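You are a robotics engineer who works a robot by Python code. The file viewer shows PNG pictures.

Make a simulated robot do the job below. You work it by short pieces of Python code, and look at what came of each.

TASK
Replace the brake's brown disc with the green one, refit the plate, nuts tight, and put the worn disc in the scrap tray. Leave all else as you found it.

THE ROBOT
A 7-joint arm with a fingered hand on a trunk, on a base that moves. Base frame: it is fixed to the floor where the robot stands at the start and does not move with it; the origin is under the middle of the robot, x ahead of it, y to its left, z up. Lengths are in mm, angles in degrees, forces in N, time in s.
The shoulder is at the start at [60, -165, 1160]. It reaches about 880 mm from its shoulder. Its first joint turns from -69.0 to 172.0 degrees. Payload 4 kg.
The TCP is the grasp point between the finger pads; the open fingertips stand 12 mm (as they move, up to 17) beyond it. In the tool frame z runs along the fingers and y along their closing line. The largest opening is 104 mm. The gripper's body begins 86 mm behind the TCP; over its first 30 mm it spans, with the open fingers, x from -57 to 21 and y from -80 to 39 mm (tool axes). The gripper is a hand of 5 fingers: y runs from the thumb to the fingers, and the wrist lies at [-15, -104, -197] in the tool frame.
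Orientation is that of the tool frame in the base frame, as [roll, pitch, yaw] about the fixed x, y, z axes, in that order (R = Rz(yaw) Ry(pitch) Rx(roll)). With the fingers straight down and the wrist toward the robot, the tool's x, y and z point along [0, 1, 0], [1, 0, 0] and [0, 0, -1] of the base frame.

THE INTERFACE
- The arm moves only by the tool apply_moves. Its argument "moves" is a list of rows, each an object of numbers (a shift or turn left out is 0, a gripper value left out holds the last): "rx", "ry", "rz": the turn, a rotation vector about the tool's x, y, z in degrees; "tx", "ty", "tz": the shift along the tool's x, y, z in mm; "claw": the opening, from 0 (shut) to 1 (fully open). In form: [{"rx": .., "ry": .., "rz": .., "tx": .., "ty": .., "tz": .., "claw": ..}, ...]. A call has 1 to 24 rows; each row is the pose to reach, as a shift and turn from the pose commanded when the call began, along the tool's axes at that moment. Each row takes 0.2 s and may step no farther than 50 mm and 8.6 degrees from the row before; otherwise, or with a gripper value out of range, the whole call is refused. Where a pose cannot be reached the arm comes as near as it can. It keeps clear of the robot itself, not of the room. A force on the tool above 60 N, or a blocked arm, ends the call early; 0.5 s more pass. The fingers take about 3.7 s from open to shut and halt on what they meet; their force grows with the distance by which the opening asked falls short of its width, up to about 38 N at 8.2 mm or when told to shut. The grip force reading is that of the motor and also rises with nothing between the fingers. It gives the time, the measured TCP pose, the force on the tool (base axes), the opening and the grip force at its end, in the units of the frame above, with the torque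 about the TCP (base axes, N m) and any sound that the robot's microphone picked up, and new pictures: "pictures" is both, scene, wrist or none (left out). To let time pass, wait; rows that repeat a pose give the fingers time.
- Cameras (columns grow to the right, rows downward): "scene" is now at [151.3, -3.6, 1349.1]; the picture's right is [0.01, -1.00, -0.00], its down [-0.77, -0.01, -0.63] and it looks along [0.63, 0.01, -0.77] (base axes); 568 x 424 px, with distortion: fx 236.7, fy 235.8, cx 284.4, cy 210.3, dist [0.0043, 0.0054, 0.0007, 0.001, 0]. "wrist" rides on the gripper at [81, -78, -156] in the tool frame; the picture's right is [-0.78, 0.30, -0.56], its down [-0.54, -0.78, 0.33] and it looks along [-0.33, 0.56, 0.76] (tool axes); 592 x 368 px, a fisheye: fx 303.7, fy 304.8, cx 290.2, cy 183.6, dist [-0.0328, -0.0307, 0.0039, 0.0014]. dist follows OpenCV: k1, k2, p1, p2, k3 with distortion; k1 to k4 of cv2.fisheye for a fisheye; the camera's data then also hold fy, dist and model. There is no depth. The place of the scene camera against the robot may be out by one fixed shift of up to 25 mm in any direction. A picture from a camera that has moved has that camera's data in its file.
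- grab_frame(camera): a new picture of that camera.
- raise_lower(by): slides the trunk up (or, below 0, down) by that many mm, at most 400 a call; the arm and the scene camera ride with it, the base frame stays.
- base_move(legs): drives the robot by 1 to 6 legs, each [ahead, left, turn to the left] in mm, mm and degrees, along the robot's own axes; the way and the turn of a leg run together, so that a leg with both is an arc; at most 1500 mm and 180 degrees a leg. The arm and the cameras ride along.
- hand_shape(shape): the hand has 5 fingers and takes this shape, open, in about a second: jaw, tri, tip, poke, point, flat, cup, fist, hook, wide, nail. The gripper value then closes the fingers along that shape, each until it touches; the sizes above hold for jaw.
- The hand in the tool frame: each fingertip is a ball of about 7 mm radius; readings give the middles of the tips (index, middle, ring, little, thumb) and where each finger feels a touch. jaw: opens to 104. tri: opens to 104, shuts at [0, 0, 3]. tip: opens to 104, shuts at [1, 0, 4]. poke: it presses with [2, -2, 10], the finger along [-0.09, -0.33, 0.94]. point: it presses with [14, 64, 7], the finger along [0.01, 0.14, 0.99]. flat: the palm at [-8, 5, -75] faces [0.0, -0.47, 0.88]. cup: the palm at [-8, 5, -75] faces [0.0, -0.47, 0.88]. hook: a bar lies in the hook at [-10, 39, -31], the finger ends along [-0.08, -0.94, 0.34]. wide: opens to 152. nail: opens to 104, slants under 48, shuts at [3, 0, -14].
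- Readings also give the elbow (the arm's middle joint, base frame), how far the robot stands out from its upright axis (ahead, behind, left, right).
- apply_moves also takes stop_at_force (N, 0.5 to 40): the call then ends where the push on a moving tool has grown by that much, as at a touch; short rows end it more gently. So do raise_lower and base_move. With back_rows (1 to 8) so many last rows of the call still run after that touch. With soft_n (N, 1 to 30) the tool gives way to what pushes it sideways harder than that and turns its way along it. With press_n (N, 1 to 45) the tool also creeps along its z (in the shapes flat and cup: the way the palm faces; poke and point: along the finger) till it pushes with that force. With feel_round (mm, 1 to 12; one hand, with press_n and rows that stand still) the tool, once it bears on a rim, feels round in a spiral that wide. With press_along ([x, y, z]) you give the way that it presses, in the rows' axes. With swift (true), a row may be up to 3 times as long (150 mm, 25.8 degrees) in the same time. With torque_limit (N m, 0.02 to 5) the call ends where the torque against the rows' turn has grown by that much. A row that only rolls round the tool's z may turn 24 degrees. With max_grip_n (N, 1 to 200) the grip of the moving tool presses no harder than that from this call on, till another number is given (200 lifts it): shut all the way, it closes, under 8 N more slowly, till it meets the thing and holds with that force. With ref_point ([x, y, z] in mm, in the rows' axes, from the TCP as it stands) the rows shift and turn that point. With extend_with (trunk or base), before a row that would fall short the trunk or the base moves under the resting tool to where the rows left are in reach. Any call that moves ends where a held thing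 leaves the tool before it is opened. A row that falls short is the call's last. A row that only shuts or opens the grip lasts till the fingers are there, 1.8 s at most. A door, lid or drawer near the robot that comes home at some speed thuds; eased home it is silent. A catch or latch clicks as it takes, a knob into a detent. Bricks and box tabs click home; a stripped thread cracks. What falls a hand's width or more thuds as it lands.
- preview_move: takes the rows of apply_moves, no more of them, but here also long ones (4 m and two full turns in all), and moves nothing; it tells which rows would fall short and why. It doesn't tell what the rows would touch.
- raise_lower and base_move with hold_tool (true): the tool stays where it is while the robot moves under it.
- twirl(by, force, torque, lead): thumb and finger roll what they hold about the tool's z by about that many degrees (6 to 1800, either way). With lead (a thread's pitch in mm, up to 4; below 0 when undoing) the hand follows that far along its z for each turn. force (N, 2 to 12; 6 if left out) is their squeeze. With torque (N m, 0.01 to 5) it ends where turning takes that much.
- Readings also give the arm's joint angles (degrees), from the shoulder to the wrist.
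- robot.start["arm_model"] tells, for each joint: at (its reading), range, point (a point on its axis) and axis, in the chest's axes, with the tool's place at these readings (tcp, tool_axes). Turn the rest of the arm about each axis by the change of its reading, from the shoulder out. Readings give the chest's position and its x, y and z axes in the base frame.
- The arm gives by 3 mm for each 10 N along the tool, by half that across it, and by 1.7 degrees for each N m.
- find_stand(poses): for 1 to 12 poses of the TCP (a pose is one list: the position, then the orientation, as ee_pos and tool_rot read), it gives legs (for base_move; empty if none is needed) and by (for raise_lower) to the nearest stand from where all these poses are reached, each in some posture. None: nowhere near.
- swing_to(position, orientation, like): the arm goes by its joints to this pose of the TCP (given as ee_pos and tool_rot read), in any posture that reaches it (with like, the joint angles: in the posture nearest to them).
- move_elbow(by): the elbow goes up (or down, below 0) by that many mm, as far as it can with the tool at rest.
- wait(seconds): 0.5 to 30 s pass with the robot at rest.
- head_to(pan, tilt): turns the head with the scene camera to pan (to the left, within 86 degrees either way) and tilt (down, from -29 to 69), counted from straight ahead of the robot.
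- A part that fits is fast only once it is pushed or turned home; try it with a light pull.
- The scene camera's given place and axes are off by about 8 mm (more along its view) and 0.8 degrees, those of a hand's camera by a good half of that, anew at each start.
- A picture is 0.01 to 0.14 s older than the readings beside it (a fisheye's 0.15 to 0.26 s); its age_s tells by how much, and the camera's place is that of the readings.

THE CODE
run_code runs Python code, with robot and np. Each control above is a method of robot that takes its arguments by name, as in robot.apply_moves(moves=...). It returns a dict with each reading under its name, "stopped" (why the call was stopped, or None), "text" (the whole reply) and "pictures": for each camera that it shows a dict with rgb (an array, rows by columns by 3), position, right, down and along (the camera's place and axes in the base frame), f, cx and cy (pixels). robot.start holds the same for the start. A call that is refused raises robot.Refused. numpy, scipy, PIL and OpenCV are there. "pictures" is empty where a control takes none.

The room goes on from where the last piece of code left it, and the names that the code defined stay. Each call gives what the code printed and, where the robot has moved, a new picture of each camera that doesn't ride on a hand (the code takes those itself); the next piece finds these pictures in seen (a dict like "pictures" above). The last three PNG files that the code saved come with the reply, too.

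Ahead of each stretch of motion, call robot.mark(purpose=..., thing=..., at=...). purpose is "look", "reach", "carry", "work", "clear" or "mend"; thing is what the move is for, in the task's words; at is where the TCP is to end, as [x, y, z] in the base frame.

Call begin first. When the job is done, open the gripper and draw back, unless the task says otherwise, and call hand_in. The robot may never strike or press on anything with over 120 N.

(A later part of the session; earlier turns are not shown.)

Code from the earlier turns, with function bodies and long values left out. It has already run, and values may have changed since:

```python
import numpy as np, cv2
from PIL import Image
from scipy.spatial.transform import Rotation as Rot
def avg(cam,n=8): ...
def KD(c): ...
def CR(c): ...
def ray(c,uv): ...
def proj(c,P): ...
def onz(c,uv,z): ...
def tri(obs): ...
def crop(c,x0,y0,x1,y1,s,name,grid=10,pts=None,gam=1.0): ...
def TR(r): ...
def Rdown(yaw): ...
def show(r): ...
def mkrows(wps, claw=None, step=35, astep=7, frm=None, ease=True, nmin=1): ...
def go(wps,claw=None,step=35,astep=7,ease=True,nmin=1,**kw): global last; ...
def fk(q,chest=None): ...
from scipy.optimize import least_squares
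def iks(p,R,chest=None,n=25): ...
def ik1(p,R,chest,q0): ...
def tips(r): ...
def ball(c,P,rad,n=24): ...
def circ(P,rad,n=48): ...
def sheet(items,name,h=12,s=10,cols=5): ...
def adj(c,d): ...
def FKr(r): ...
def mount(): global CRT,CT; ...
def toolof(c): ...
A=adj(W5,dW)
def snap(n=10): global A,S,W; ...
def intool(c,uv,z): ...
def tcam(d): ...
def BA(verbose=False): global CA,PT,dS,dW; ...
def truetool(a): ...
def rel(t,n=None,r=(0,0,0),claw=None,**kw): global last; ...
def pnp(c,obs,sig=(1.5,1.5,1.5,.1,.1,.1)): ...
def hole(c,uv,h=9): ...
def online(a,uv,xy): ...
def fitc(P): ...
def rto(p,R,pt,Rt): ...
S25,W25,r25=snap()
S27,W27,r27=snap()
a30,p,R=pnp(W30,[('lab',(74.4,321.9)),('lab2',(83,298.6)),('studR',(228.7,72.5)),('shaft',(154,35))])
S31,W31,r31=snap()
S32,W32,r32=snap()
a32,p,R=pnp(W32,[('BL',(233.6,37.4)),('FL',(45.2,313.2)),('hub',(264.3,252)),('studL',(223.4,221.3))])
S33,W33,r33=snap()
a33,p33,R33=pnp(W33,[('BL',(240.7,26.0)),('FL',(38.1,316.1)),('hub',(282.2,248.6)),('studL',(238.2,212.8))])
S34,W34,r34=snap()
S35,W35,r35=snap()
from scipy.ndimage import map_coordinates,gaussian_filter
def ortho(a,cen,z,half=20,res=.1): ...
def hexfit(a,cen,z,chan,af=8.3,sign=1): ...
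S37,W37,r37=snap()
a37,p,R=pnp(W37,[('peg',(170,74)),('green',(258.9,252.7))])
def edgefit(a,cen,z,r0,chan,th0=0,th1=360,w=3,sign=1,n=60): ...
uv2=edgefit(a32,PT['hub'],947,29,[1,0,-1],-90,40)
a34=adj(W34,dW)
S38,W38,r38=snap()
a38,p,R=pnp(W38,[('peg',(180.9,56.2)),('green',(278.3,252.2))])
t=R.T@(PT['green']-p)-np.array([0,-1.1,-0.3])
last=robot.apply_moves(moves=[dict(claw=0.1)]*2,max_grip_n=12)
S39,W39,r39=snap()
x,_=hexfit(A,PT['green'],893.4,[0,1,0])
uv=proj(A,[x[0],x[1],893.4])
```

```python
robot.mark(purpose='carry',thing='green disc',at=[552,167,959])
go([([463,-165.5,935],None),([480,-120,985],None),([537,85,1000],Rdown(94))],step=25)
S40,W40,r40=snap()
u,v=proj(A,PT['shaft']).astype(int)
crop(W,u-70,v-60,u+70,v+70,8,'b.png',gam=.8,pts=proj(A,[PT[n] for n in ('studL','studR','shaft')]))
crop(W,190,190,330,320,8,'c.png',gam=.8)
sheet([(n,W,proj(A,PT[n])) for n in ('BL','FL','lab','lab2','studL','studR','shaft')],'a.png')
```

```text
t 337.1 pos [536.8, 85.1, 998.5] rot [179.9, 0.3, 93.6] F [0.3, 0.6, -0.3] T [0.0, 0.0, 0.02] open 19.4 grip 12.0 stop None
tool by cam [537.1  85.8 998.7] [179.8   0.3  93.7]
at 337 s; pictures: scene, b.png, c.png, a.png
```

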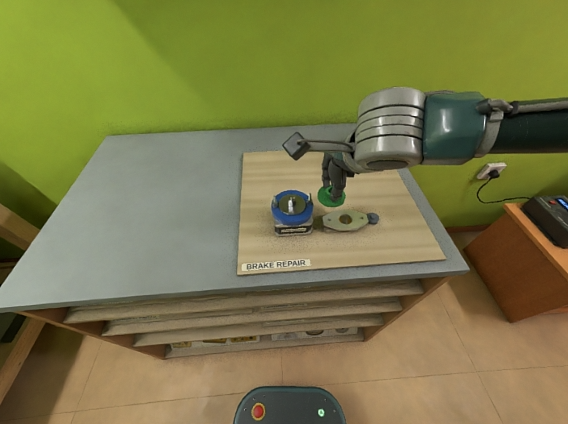

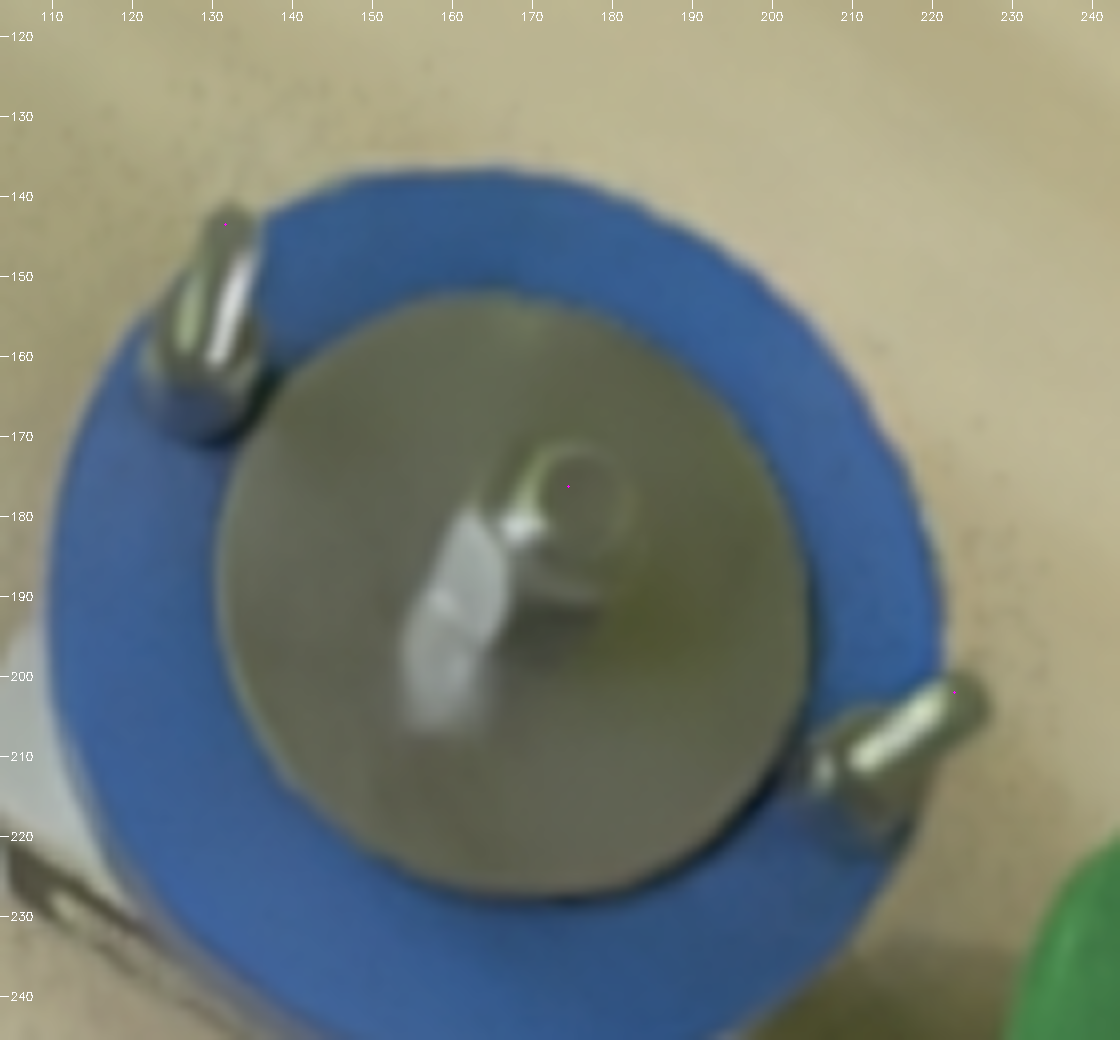

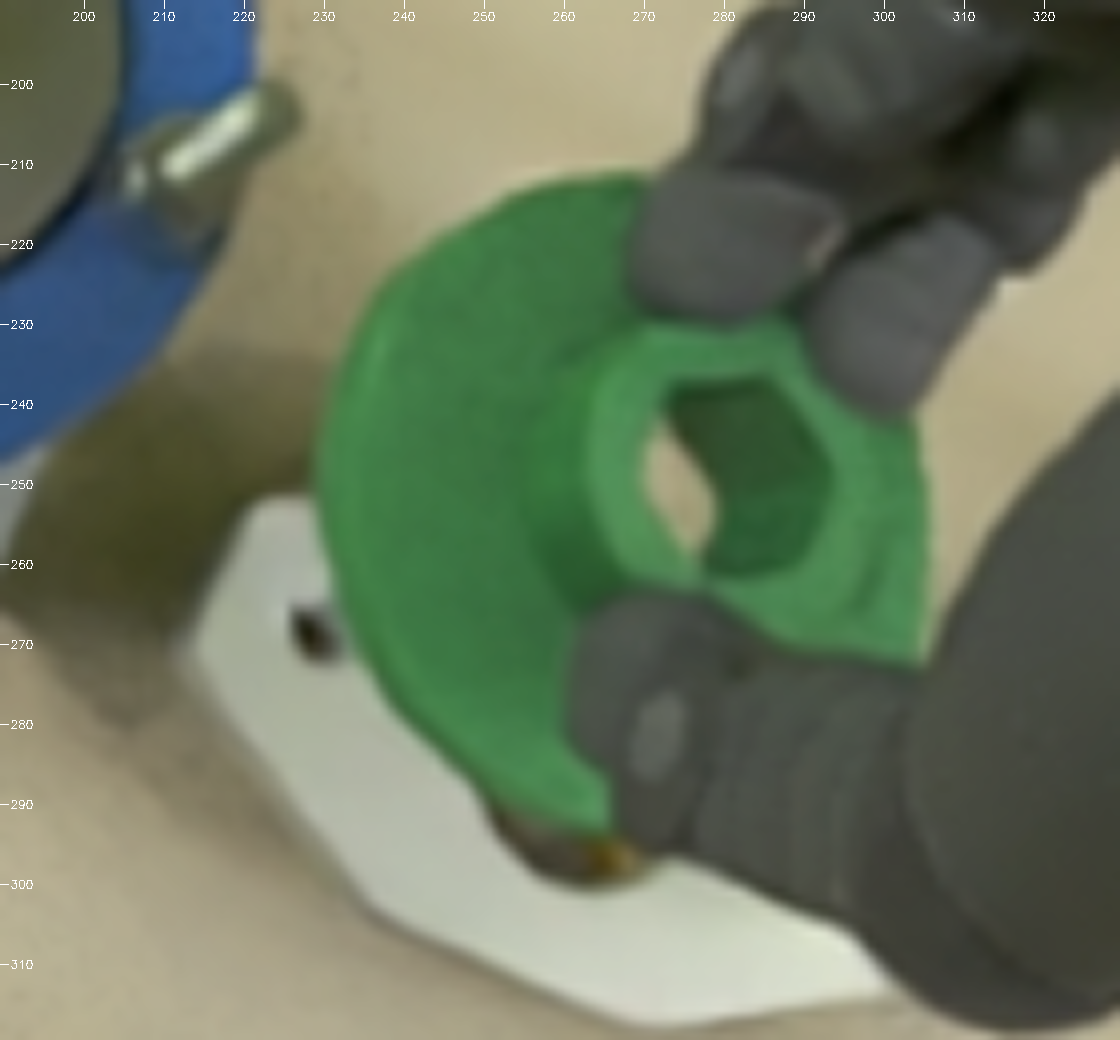

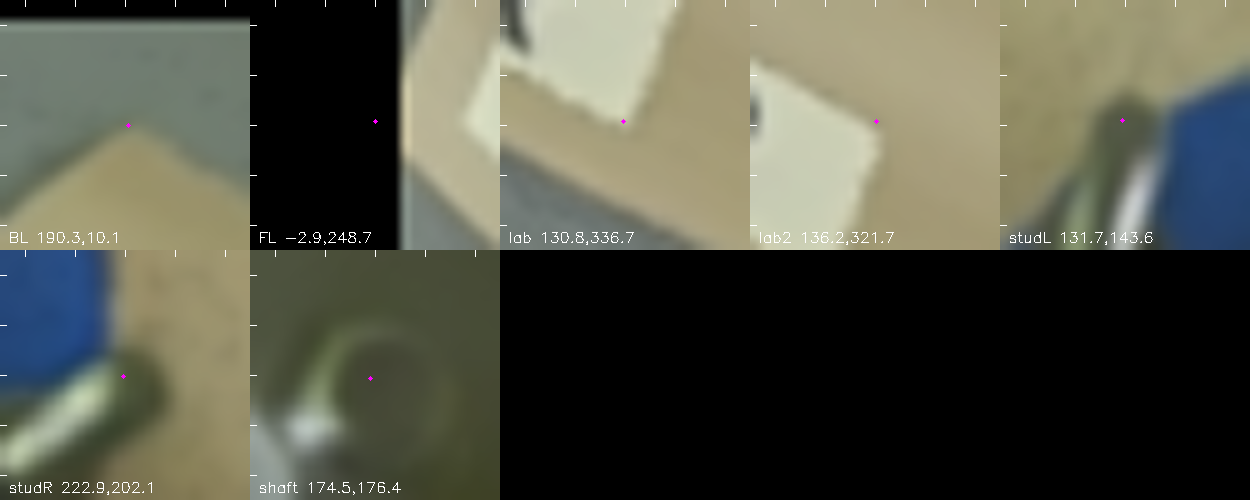

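```python
a40,p40,R40=pnp(W40,[('BL',(190.7,9.8)),('lab',(131.3,337.6)),('lab2',(136.8,322.8)),('studL',(132.2,144)),('studR',(224,203)),('shaft',(175.9,177.6))])
def as33(c):
    a=dict(a33);a['rgb']=c['rgb'];return a
print('brown',hexfit(as33(W33),PT['hub'],959.3,[1,-.5,0]),hexfit(as33(W34),PT['hub'],959.3,[1,0,0]),hexfit(as33(W35),PT['hub'],959.3,[0,1,0]))
print('green',hexfit(as33(W39),PT['hub'],959.3,[0,1,0]),hexfit(as33(W40),PT['hub'],959.3,[-.7,1,0]))
def hexp(c,z,ang,af):
    t=np.radians(ang+60*np.arange(7));V=np.c_[c[0]+af/.866*np.cos(t),c[1]+af/.866*np.sin(t),np.full(7,z)]
    return np.vstack([np.linspace(V[i],V[i+1],5) for i in range(6)])
c=dict(W40);g=W40['rgb'].astype(float);c['rgb']=np.clip((g-40)*2.5,0,255).astype(np.uint8)
crop(c,145,160,200,215,20,'a.png',pts=proj(a40,np.vstack([hexp(PT['hub'],956,5.5,7.8),hexp(PT['hub'],938,5.5,7.8)])))
o=[ortho(as33(c),PT['hub'],959.3,16,.05) for c in (W34,W40)];Image.fromarray(np.hstack(o)).save('b.png')
def edges(c,ch):
    g=cv2.resize(c['rgb'][200:305,220:320].astype(np.float32)@np.array(ch,np.float32),None,fx=10,fy=10,interpolation=cv2.INTER_CUBIC)
    m=np.hypot(*np.gradient(g));return np.clip(m/np.percentile(m,99)*255,0,255)
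Image.fromarray(np.dstack([edges(W34,[1,0,-.5]),edges(W40,[-.7,1,0]),np.zeros((1050,1000))]).astype(np.uint8)).save('c.png')
```

```text
pnp err [ 0.6  1.  -1. ] res [ 0.1  0.2  0.2  0.1  0.  -0.1  0.2  0.2  0.   0.1 -0.4 -0.4] true tool [537.7  86.7 997.7]
brown (array([551.1, 166.7,   4.7,   8.4]), np.float64(-18.93225862327019)) (array([551.2, 166.1,   4.6,   8.3]), np.float64(-27.033985858110526)) (array([551.2, 166.4,   6.2,   8.1]), np.float64(-19.083291329379136))
green (array([550.3, 166.8,   7.6,   8.2]), np.float64(-40.96284445906023)) (array([550.4, 166.8,   8.4,   8.2]), np.float64(-15.729590127962727))
at 337 s; pictures: a.png, b.png, c.png
```

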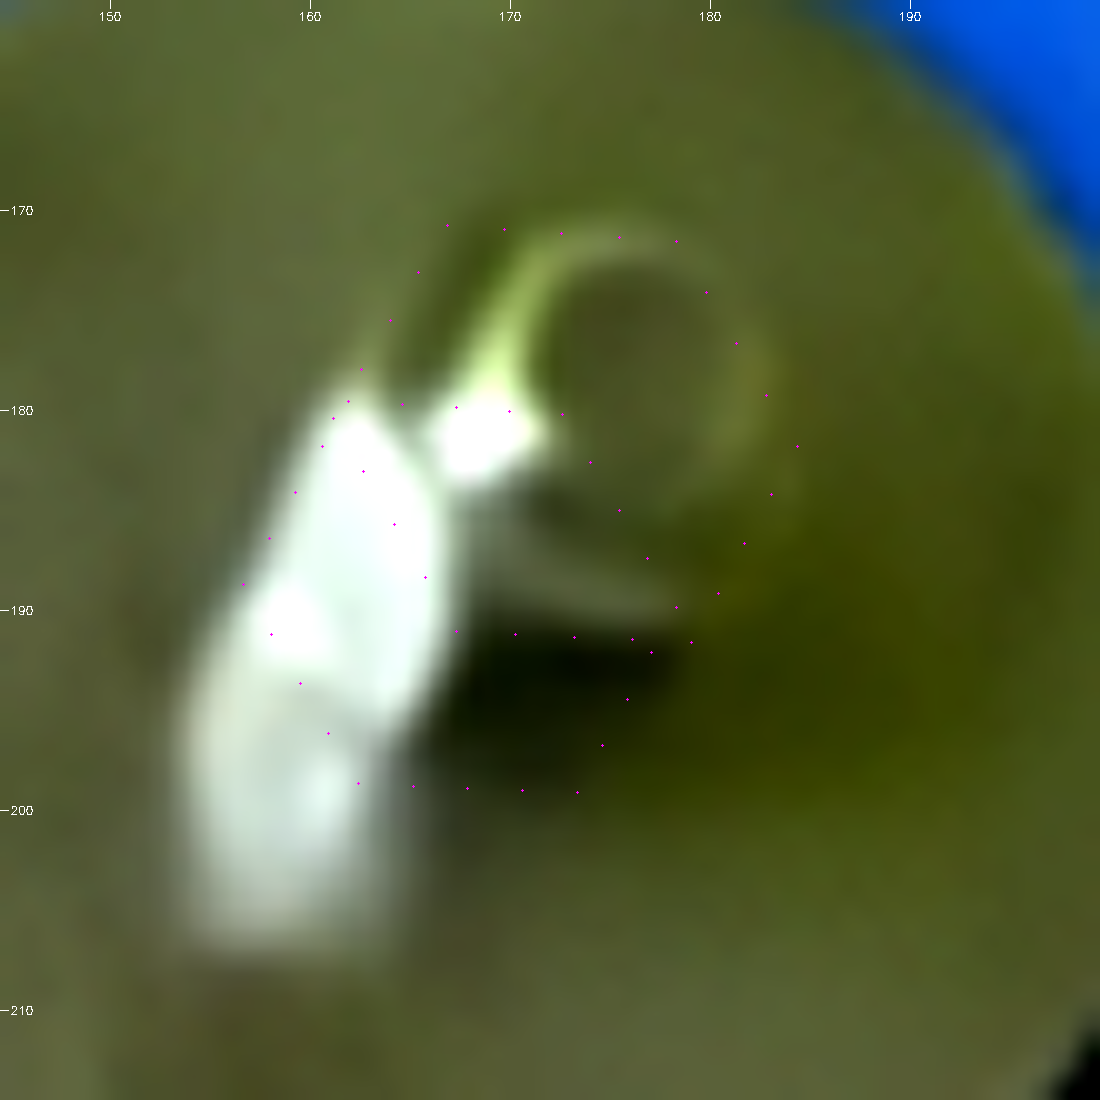

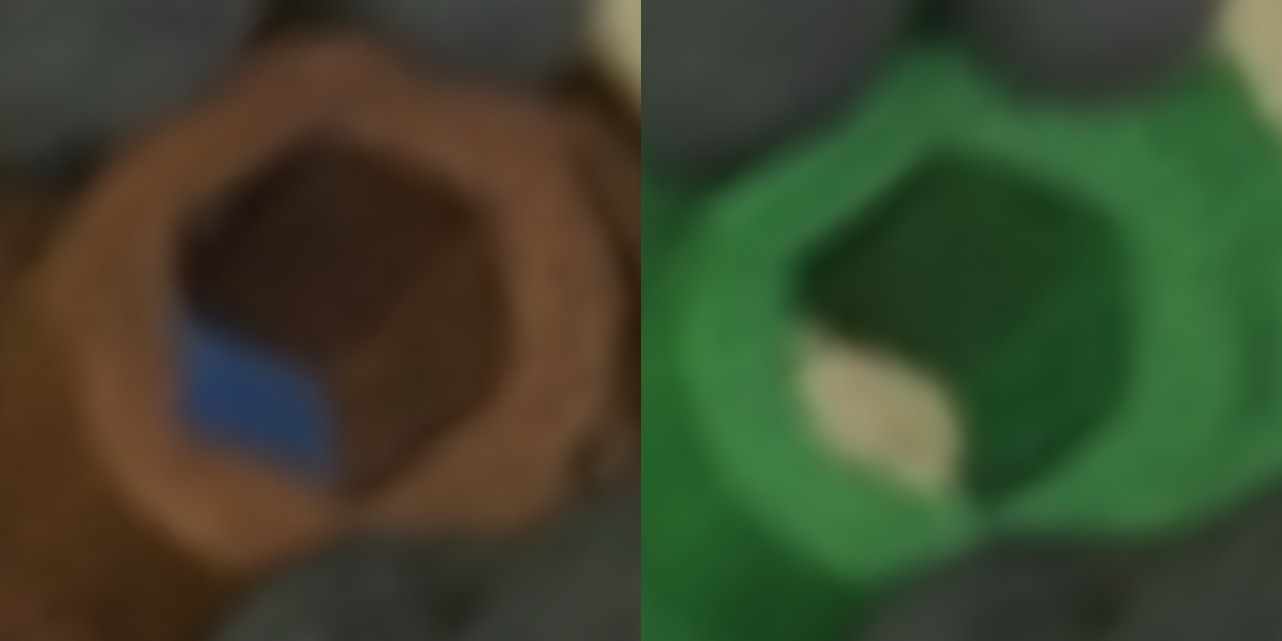

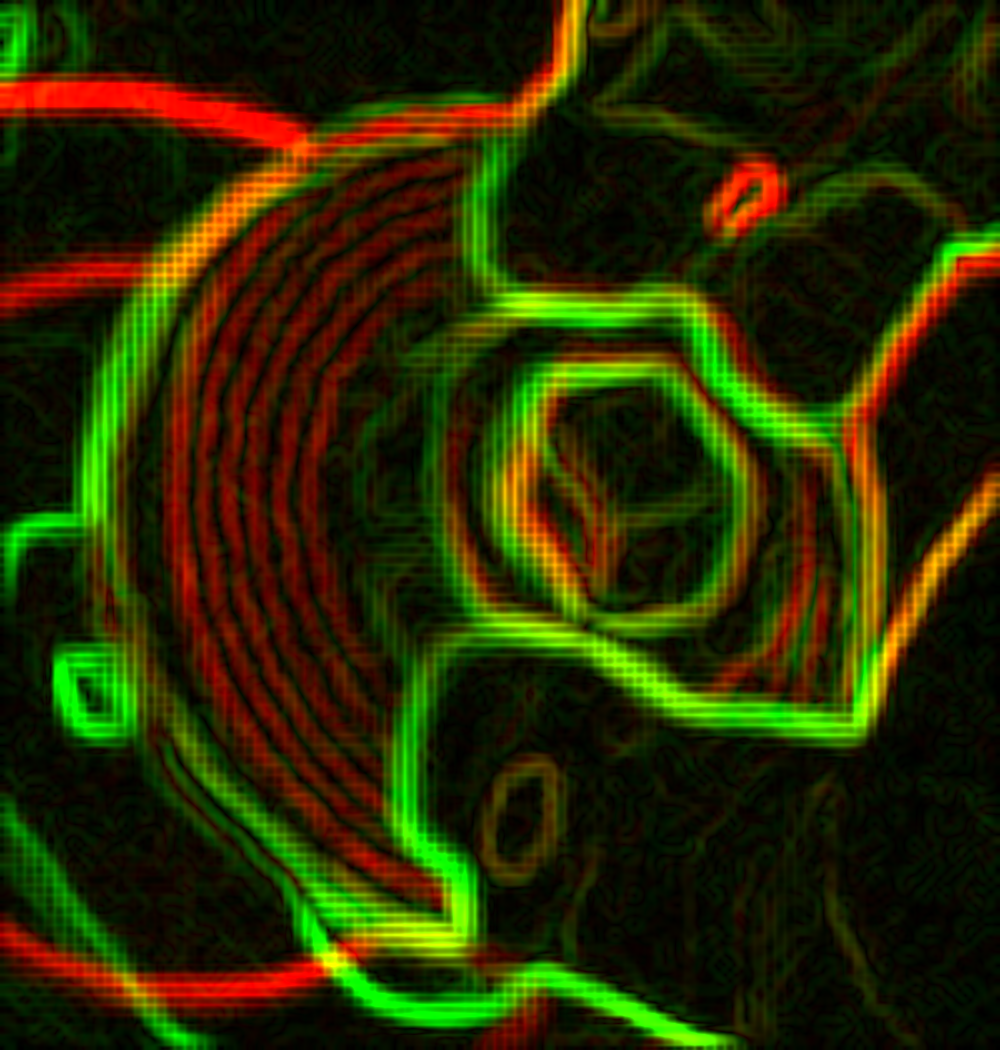

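```python
def gotrue(p,R,wps,**kw):
    global last
    frm={'ee_pos':p,'tool_rot':Rot.from_matrix(R).as_euler('xyz',degrees=True)}
    mk={k:kw.pop(k) for k in ('claw','step','astep','ease','nmin') if k in kw}
    last=robot.apply_moves(moves=mkrows(wps,frm=frm,**mk),**kw);show(last);return last
gotrue(p40,R40,[([550,160,1002],Rdown(92.7)),([552,167.1,997],None),([552,167.1,989],None)],step=12)
S41,W41,r41=snap()
crop(W,160,170,340,350,6,'b.png',gam=.8,pts=proj(A,[PT[n] for n in ('studL','studR','shaft')]))
sheet([(n,W,proj(A,PT[n])) for n in ('BL','FL','studL','peg')],'a.png')
def blue(a,th0=40,th1=215): return edgefit(a,PT['hub'],933,47.3,[-1,0,1],th0,th1,w=4)
def arm(a,th0=100,th1=190): return edgefit(a,PT['hub'],936,30,[1,0,-1],th0,th1,w=3,n=30)
uv=edgefit(a40,PT['hub'],938,30,[1,0,-1],-60,60,n=30);print([(z,fitc(onz(a40,uv,z))) for z in (934,936,938)])
```

```text
t 339.3 pos [552.4, 166.9, 991.0] rot [-179.9, -0.4, 92.7] F [1.3, -0.7, -0.9] T [0.01, 0.03, -0.03] open 19.6 grip 12.2 stop None
tool by cam [551.1 166.3 990.8] [180.   -0.4  92.7]
[(934, (array([552.6, 167.1]), 32.26)), (936, (array([551.8, 167.1]), 31.98)), (938, (array([550.9, 167.1]), 31.69))]
at 339 s; pictures: scene, b.png, a.png
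```

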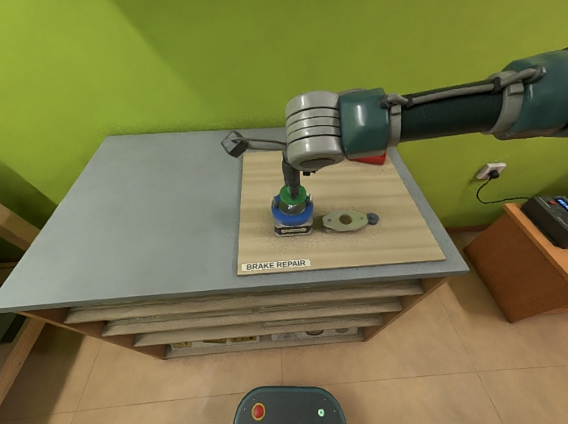

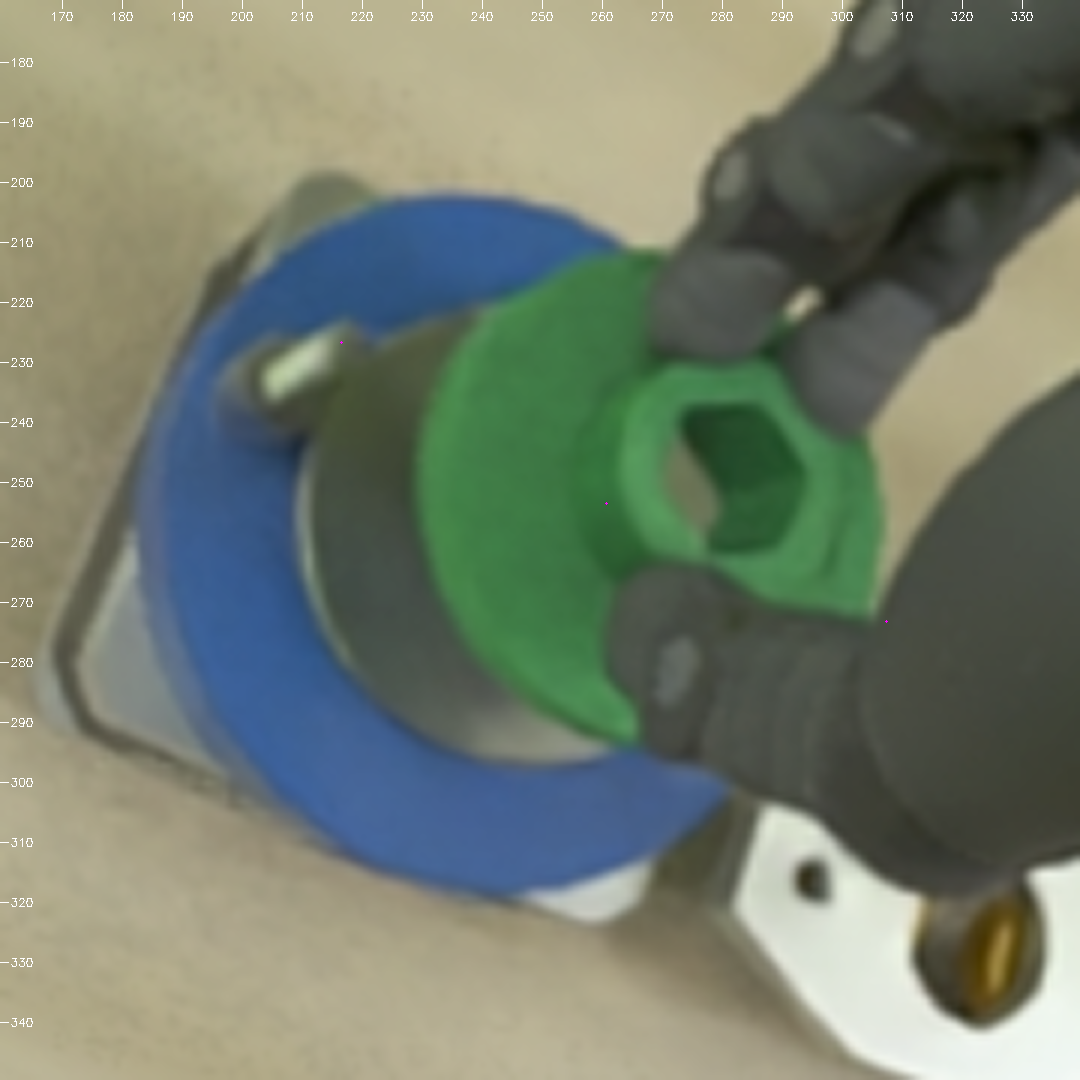

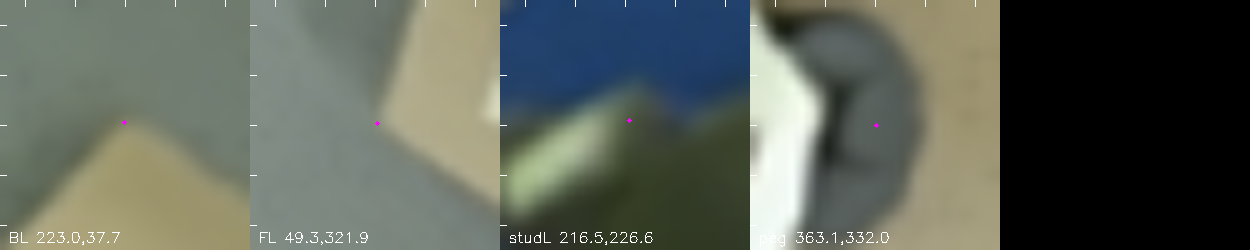

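```python
def seg(P,Q,n,nrm): return np.linspace(P,Q,n),np.tile(nrm,(n,1))
def arc(z,r,t0,t1,n,s=1):
    t=np.radians(np.linspace(t0,t1,n));N=np.c_[np.cos(t),np.sin(t),0*t];return np.array([*PT['hub'][:2],z])+r*N,s*N
ex=np.array([np.cos(np.radians(5.1)),np.sin(np.radians(5.1)),0]);ey=np.array([-ex[1],ex[0],0])
parts=[seg(PT['FL']+8*ex,PT['BL']-10*ex,40,-ey),seg(PT['BL']-10*ey,PT['BL']-200*ey,20,-ex),seg(PT['FL']-5*ey,PT['FL']-60*ey,12,ex),
       arc(933,47.3,25,52,12),arc(922,47.3,100,195,30),arc(936.5,31.7,112,178,24,-1)]
EP=np.vstack([p[0] for p in parts]);EN=np.vstack([p[1] for p in parts]);EG=np.concatenate([[i]*len(p[0]) for i,p in enumerate(parts)])
def findedges(a,P,N,w=5):
    g=a['rgb'].astype(float);g=(g[...,0]-g[...,2])/(g.sum(-1)+30)
    uv=proj(a,P);T=np.cross(N,[0,0,1.]);t=proj(a,P+T*.5)-uv;t/=np.linalg.norm(t,axis=1)[:,None];n=np.c_[-t[:,1],t[:,0]]
    n*=np.sign(((proj(a,P+N*.5)-uv)*n).sum(1))[:,None];s=np.arange(-w,w+.01,.1)
    V=0
    for k in (-1.5,0,1.5):
        Q=uv[:,None]+n[:,None]*s[None,:,None]+k*t[:,None];V=V+map_coordinates(g,[Q[...,1],Q[...,0]],order=1,mode='nearest')
    D=np.gradient(gaussian_filter(V,(0,6)),axis=1);d=s[D.argmax(1)]
    ok=(np.abs(d)<w-.6)&(uv[:,0]>6)&(uv[:,1]>6)&(uv[:,1]<361)
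    return uv+n*d[:,None],n,ok
uv,n,ok=findedges(a33,EP,EN)
EP=np.array([onz(a33,u,p[2]) for u,p in zip(uv,EP)])[ok];EN=EN[ok];EG=EG[ok]
def loc(c,use=(0,1,2,3,4,5),extra=[],q=False):
    e=np.zeros(6);m=np.isin(EG,use);P,N=EP[m],EN[m]
    for w in (7,4,3):
        uv,n,ok=findedges(adj(c,dW+e),P,N,w)
        def f(e):
            a=adj(c,dW+e);r=((proj(a,P)-uv)*n).sum(1)[ok]/.5;r=np.sign(r)*np.sqrt(2*(np.sqrt(1+r*r)-1)) if w>3 else np.sign(r)*np.sqrt(np.log1p(r*r))
            return np.r_[r,e/np.array([1.5,1.5,1.5,.1,.1,.1]),np.ravel([(proj(a,PT[k])-u)/.4 for k,u in extra])]
        s=least_squares(f,e);e=s.x
    a=adj(c,dW+e);p,R=truetool(a)
    if not q: print('loc err',CR(c)@e[:3],'n',ok.sum(),'rms',round(float(np.sqrt(np.mean(s.fun[:ok.sum()]**2))*.5),2),'true',p,Rot.from_matrix(R).as_euler('xyz',degrees=True))
    return a,p,R
for c in (W33,W34,W32,W25,W27,W41): a,p,R=loc(c)
gtop=R33.T@(np.array([550.6,166.6,958.9])-p33);gax=R33.T@[0,0,-1.]
print('green top',p+R@gtop,'bottom',p+R@(gtop+21*gax))
```

```text
loc err [-0.5  0.6 -0.3] n 138 rms 0.08 true [551.9 167.2 958.3] [179.7   0.1  95.2]
loc err [-1.  -0.9 -2.4] n 138 rms 0.26 true [ 551.7  166.9 1007.1] [179.7   0.1  95.2]
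loc err [-0.7 -1.6 -1. ] n 138 rms 0.22 true [549.6 166.9 984.1] [179.8   0.2  95.3]
loc err [-0.6 -0.1 -0.8] n 134 rms 0.31 true [551.2 166.8 953.7] [179.7  -0.2  95.2]
loc err [-0.5  0.1 -3.2] n 138 rms 0.31 true [551.2 167.  988.1] [179.6  -0.2  95.2]
loc err [ 0.3 -0.2 -1.3] n 138 rms 0.26 true [551.3 166.1 989.4] [-180.    -0.4   92.7]
green top [549.9 165.4 990. ] bottom [549.8 165.6 969. ]
at 339 s; pictures: none, as the robot has not moved
```

```python
t=R.T@np.array([1.1,1.2,-10]);rel(t,n=4,stop_at_force=2.5)
S42,W42,r42=snap();a,p,R=loc(W)
print('green top',p+R@gtop,'bottom',p+R@(gtop+21*gax),hexfit(a,p+R@gtop,(p+R@gtop)[2],[-.5,1,0]))
```

```text
t 340.5 pos [553.1, 167.8, 981.3] rot [180.0, -0.3, 92.7] F [-0.3, 0.2, 0.4] T [-0.02, 0.03, 0.03] open 19.6 grip 11.9 stop None
tool by cam [552.  167.2 980.6] [-179.9   -0.3   92.7]
loc err [ 0.6  0.4 -1.2] n 138 rms 0.25 true [552.7 167.4 979.5] [-180.    -0.3   92.7]
green top [551.4 166.8 980.1] bottom [551.3 166.9 959.1] (array([551.3, 166.6,   2.9,   8.2]), np.float64(-24.31582810747653))
at 341 s; pictures: scene
```

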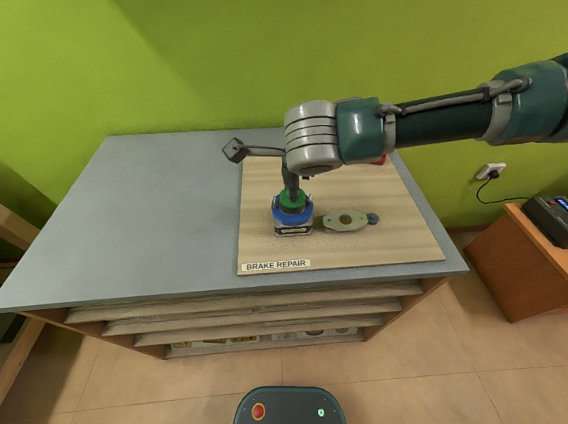

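```python
last=robot.apply_moves(moves=[dict(tz=z,ty=-0.2,rz=-0.7) for z in (1.5,3,4.5,6,8,10.5,13,15.5,18,20,21.5,23,24.5)],stop_at_force=4);print(last['text'])
S43,W43,r43=snap();a,p,R=loc(W,use=(0,1,2,3,4))
print('green top',p+R@gtop,'bottom',p+R@(gtop+21*gax),hexfit(a,p+R@gtop,(p+R@gtop)[2],[-.5,1,0]))
crop(W,160,170,340,350,6,'b.png',gam=.8)
```

```text
time_s: 343.6
ee_pos: [551.8, 168.1, 960.8]
tool_rot: [-179.8, -0.2, 93.5]
contact_force: [0.0, 0.5, 0.7]
wrist_torque: [0.0, 0.02, 0.01]
opening: 20.2
grasp_force: 11.6
shape: tri
fingertips: [[9.4, 15.5, 3.8], [-9.2, 16.2, 3.7], [-24.9, -3.7, -66.2], [-36.8, -4.7, -72.0], [-0.9, -19.6, 3.3]]
touch: [[6.7, 11.5, 3.6], [-7.1, 12.1, 4.5], -, -, [-0.3, -14.6, 3.0]]
joint angles: [107.3, 31.4, -109.8, 119.6, 59.2, -71.6, 92.8]
elbow: [398.2, -157.8, 1241.5]
joints allow a turn about the tool's z of: [100.0, -230.0]
trunk travel left (down, up): [-658.0, 252.0]
robot x, y, heading: [49.1, 172.5, -0.3]
stands out: [560.0, 240.0, 240.0, 400.0]
chest position: [52.5, 168.2, 1162.0]
chest axes: [[1.0, -0.0023, -0.0025], [0.0023, 1.0, 0.0019], [0.0025, -0.0019, 1.0]]
head pan, tilt: [0.8, 50.5]
stopped in row 13: the force on the tool changed by as much as was asked; the commanded pose now lies on the row's line, as far along as the tool got
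tool by cam [552.3 167.3 960.1] [-180.    -0.1   93.5]
loc err [ 0.6  0.5 -0.6] n 113 rms 0.21 true [552.5 167.9 959.3] [-179.9   -0.1   93.5]
green top [551.2 167.3 959.9] bottom [551.  167.3 938.9] (array([550.9, 167.2,   5.2,   8.3]), np.float64(-26.896254921125394))
at 344 s; pictures: scene, b.png
```

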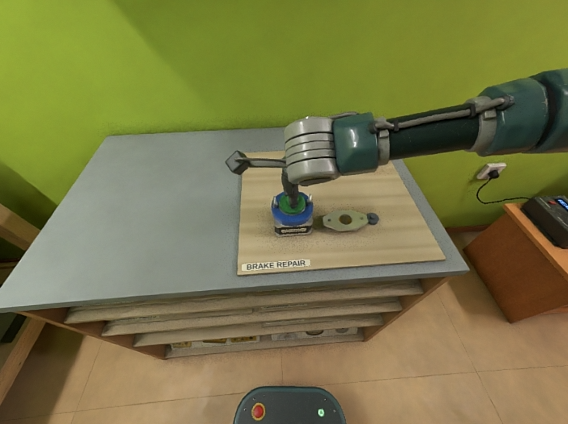

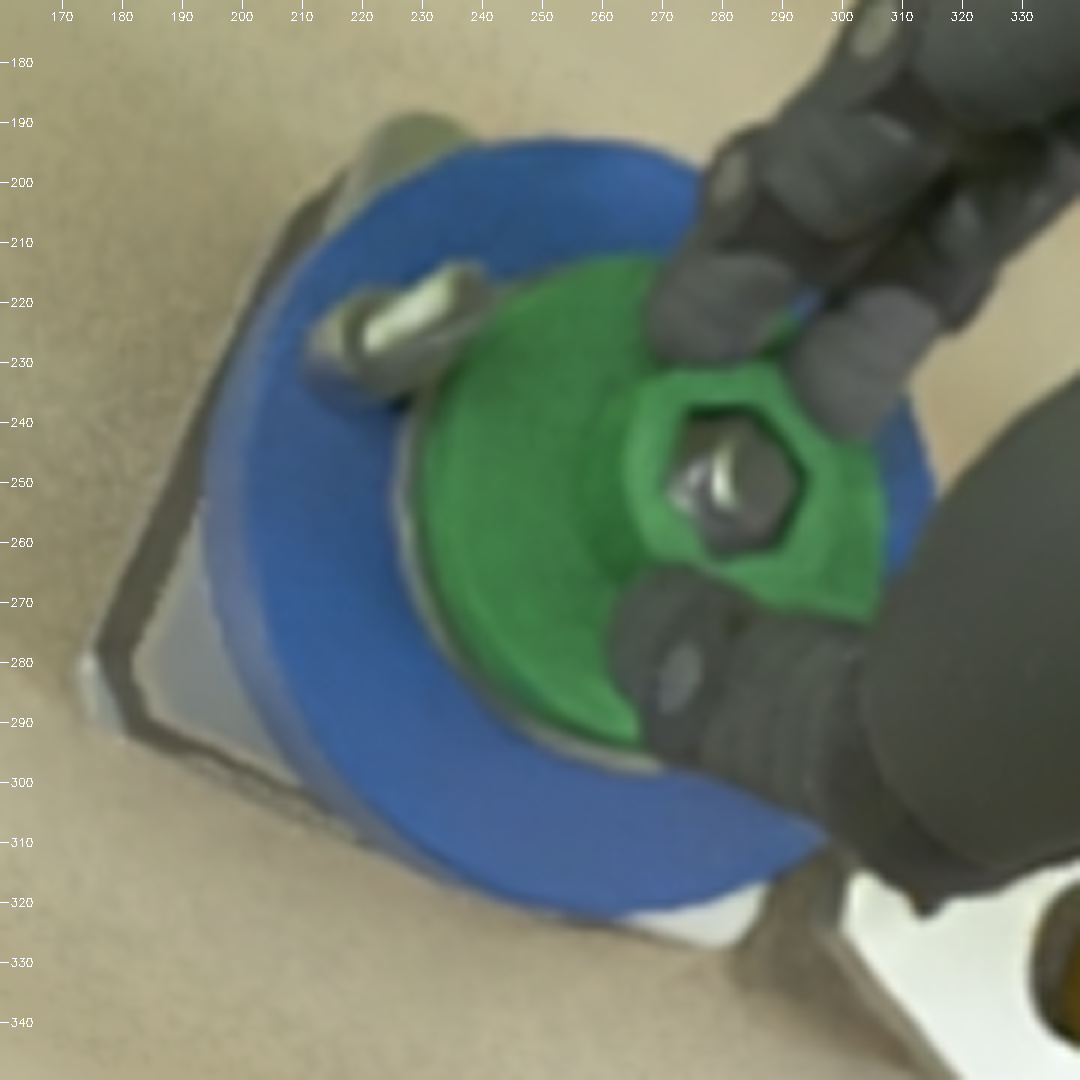

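```python
robot.mark(purpose='clear',thing='green disc',at=[552,168,995])
last=robot.apply_moves(moves=[dict(claw=0.42)]);show(last)
S44,W44,r44=snap(6)
robot.mark(purpose='reach',thing='plate',at=[543.4,39.5,894.5])
rows=mkrows([([552,168,992],None),([549,125,1002],None),([544,52,985],Rdown(94.9)),([543.4,39.7,955],None),([543.4,39.7,915],None)],step=22)
for k,row in enumerate(rows): row['claw']=0.42 if k<2 else 0.7
last=robot.apply_moves(moves=rows);show(last)
S45,W45,r45=snap()
crop(W,0,0,400,368,3,'w.png',grid=50)
sheet([(n,W,proj(A,PT[n])) for n in ('lab','lab2','studR','studL','shaft')],'a.png')
crop(W,180,170,340,330,7,'b.png',gam=.8)
```

```text
t 345.3 pos [551.8, 168.2, 960.5] rot [-179.8, -0.2, 93.5] F [-0.6, 0.1, -0.4] T [0.01, -0.01, -0.03] open 43.5 grip 0.2 stop None
tool by cam [552.1 167.4 959.7] [-180.    -0.1   93.5]
t 348.1 pos [543.6, 39.1, 914.7] rot [-179.9, 0.0, 95.0] F [0.7, -0.1, -0.1] T [-0.03, -0.02, 0.0] open 71.7 grip 0.2 stop None
tool by cam [545.4  38.8 915.3] [-179.9   -0.    95. ]
at 348 s; pictures: scene, w.png, a.png, b.png
```

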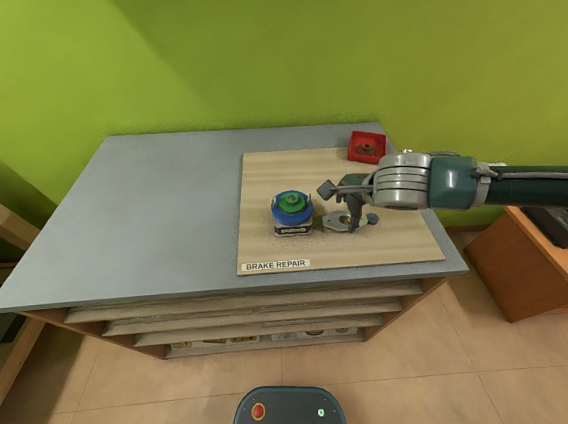

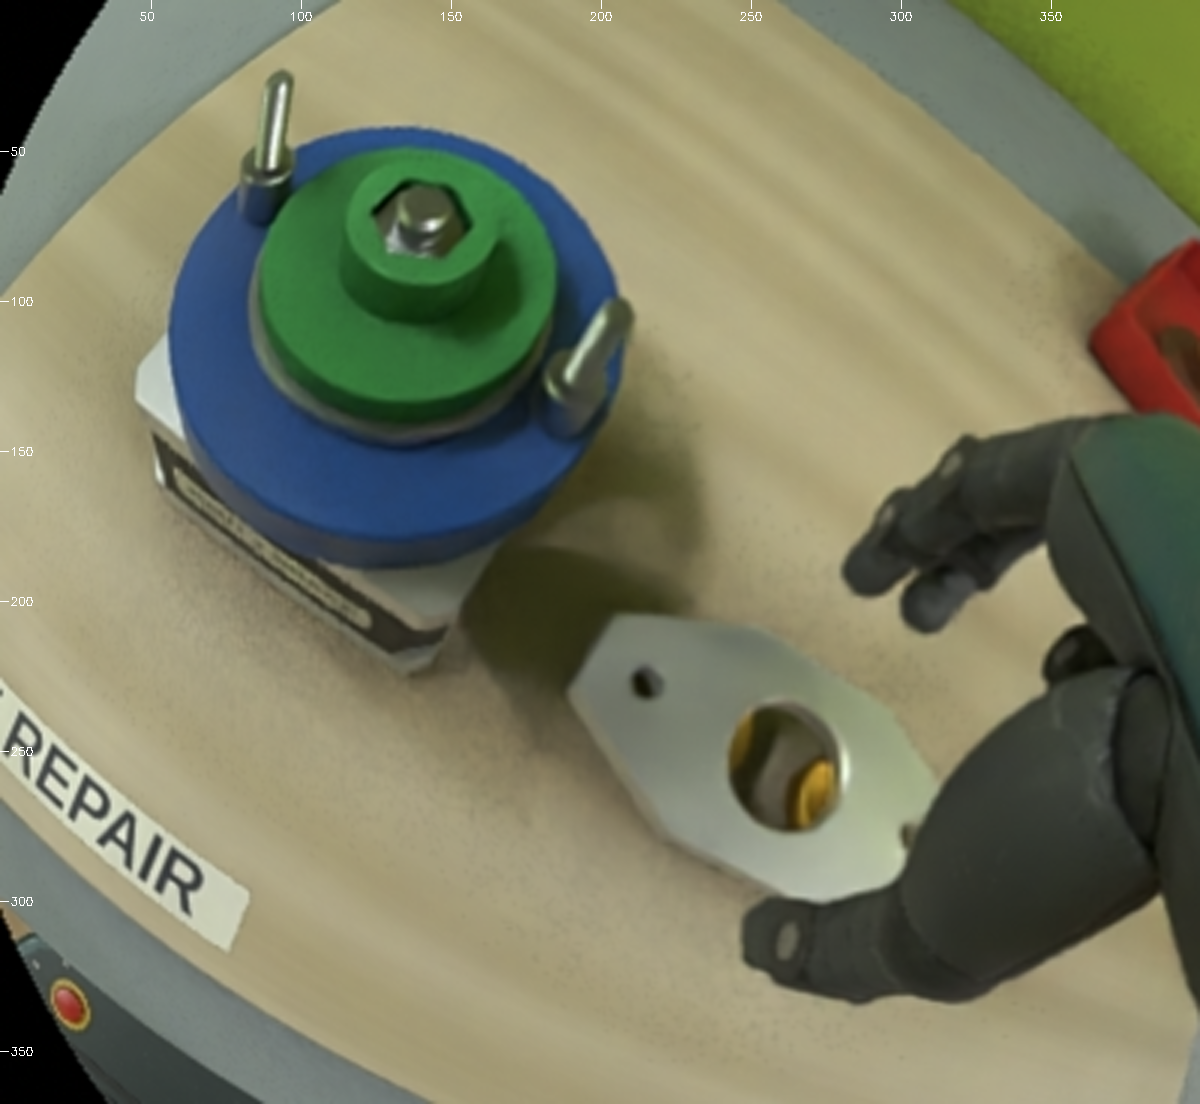

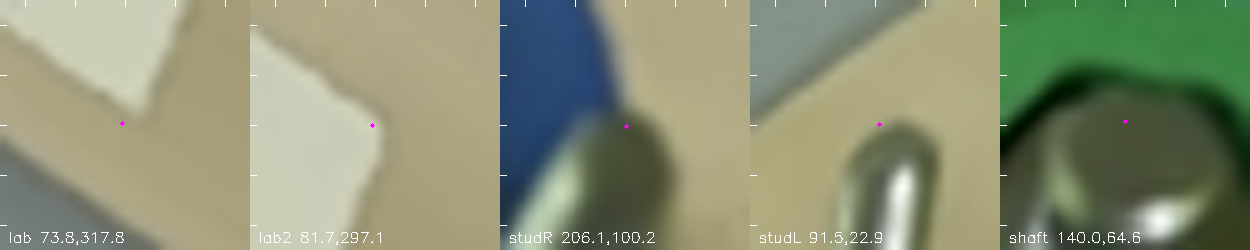

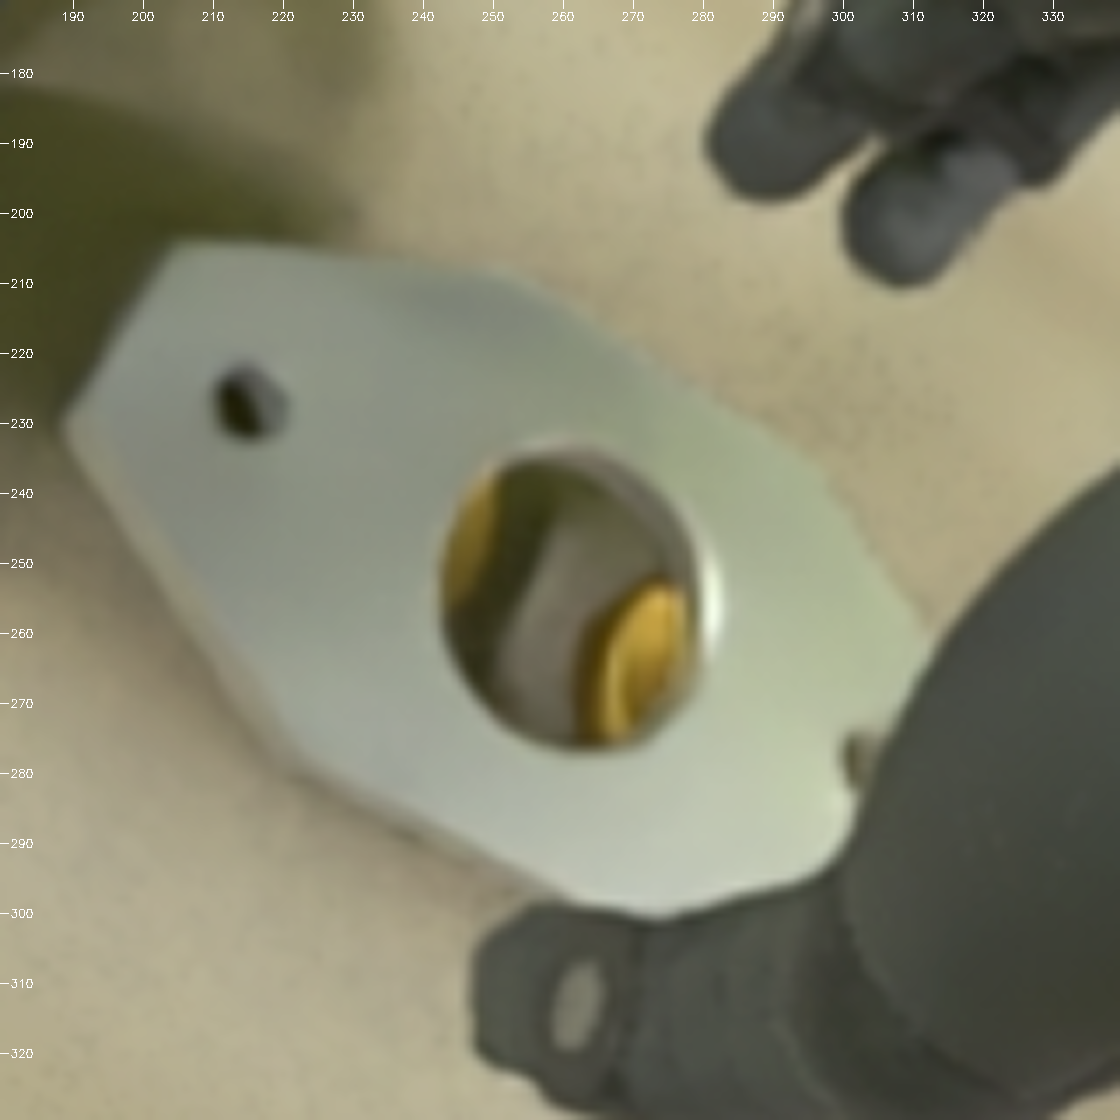

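```python
a45,p,R=pnp(W45,[('lab',(76.0,317.1)),('lab2',(83.3,296.6)),('studR',(206.3,102.3)),('studL',(93.4,25.3)),('shaft',(141.7,66.8))])
p30,R30=truetool(a30)
print(tri([(a45,(215.4,227)),(a30,(232.6,217.7))]),tri([(a45,(262.7,255)),(a30,(283.6,248.6))]))
t,r=rto(p,R,p30+[0,-0.5,0],Rdown(94.9));print(t,r)
rel(t,n=5,stop_at_force=3)
S46,W46,r46=snap()
def overlay(c1,c2,box,name,s=7):
    x0,y0,x1,y1=box;o=[]
    for c in (c1,c2):
        g=cv2.resize(c['rgb'][y0:y1,x0:x1].astype(np.float32),None,fx=s,fy=s,interpolation=cv2.INTER_CUBIC)
        m=np.sqrt(sum(np.gradient(g[...,k])[j]**2 for k in range(3) for j in range(2)));o.append(np.clip(m/np.percentile(m,97)*255,0,255))
    Image.fromarray(np.dstack(o+[o[0]*0]).astype(np.uint8)).save(name)
overlay(W31,W46,(180,170,340,330),'a.png')
crop(W,180,170,340,330,7,'b.png',gam=.8,pts=[(232.6,217.7),(283.6,248.6)])
```

```text
pnp err [-1.1  0.6  2. ] res [-0.4 -0.   0.2 -0.1  0.5 -0.1 -0.3  0.1 -0.2  0.1] true tool [544.3  39.5 917.3]
(array([532. ,  82.3, 911.2]), [0.2, 0.2]) (array([538.7,  43.6, 902.8]), [0.4, 0.4])
[ 1.  -0.1 24.2] [-0.1 -0.   0.1]
t 349.6 pos [544.9, 39.3, 891.6] rot [-179.9, 0.0, 95.0] F [-0.3, -0.6, 0.8] T [0.0, -0.02, 0.01] open 71.7 grip 0.1 stop None
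tool by cam [544.2  39.2 891.1] [-179.9    0.    95.1]
at 350 s; pictures: scene, a.png, b.png
```

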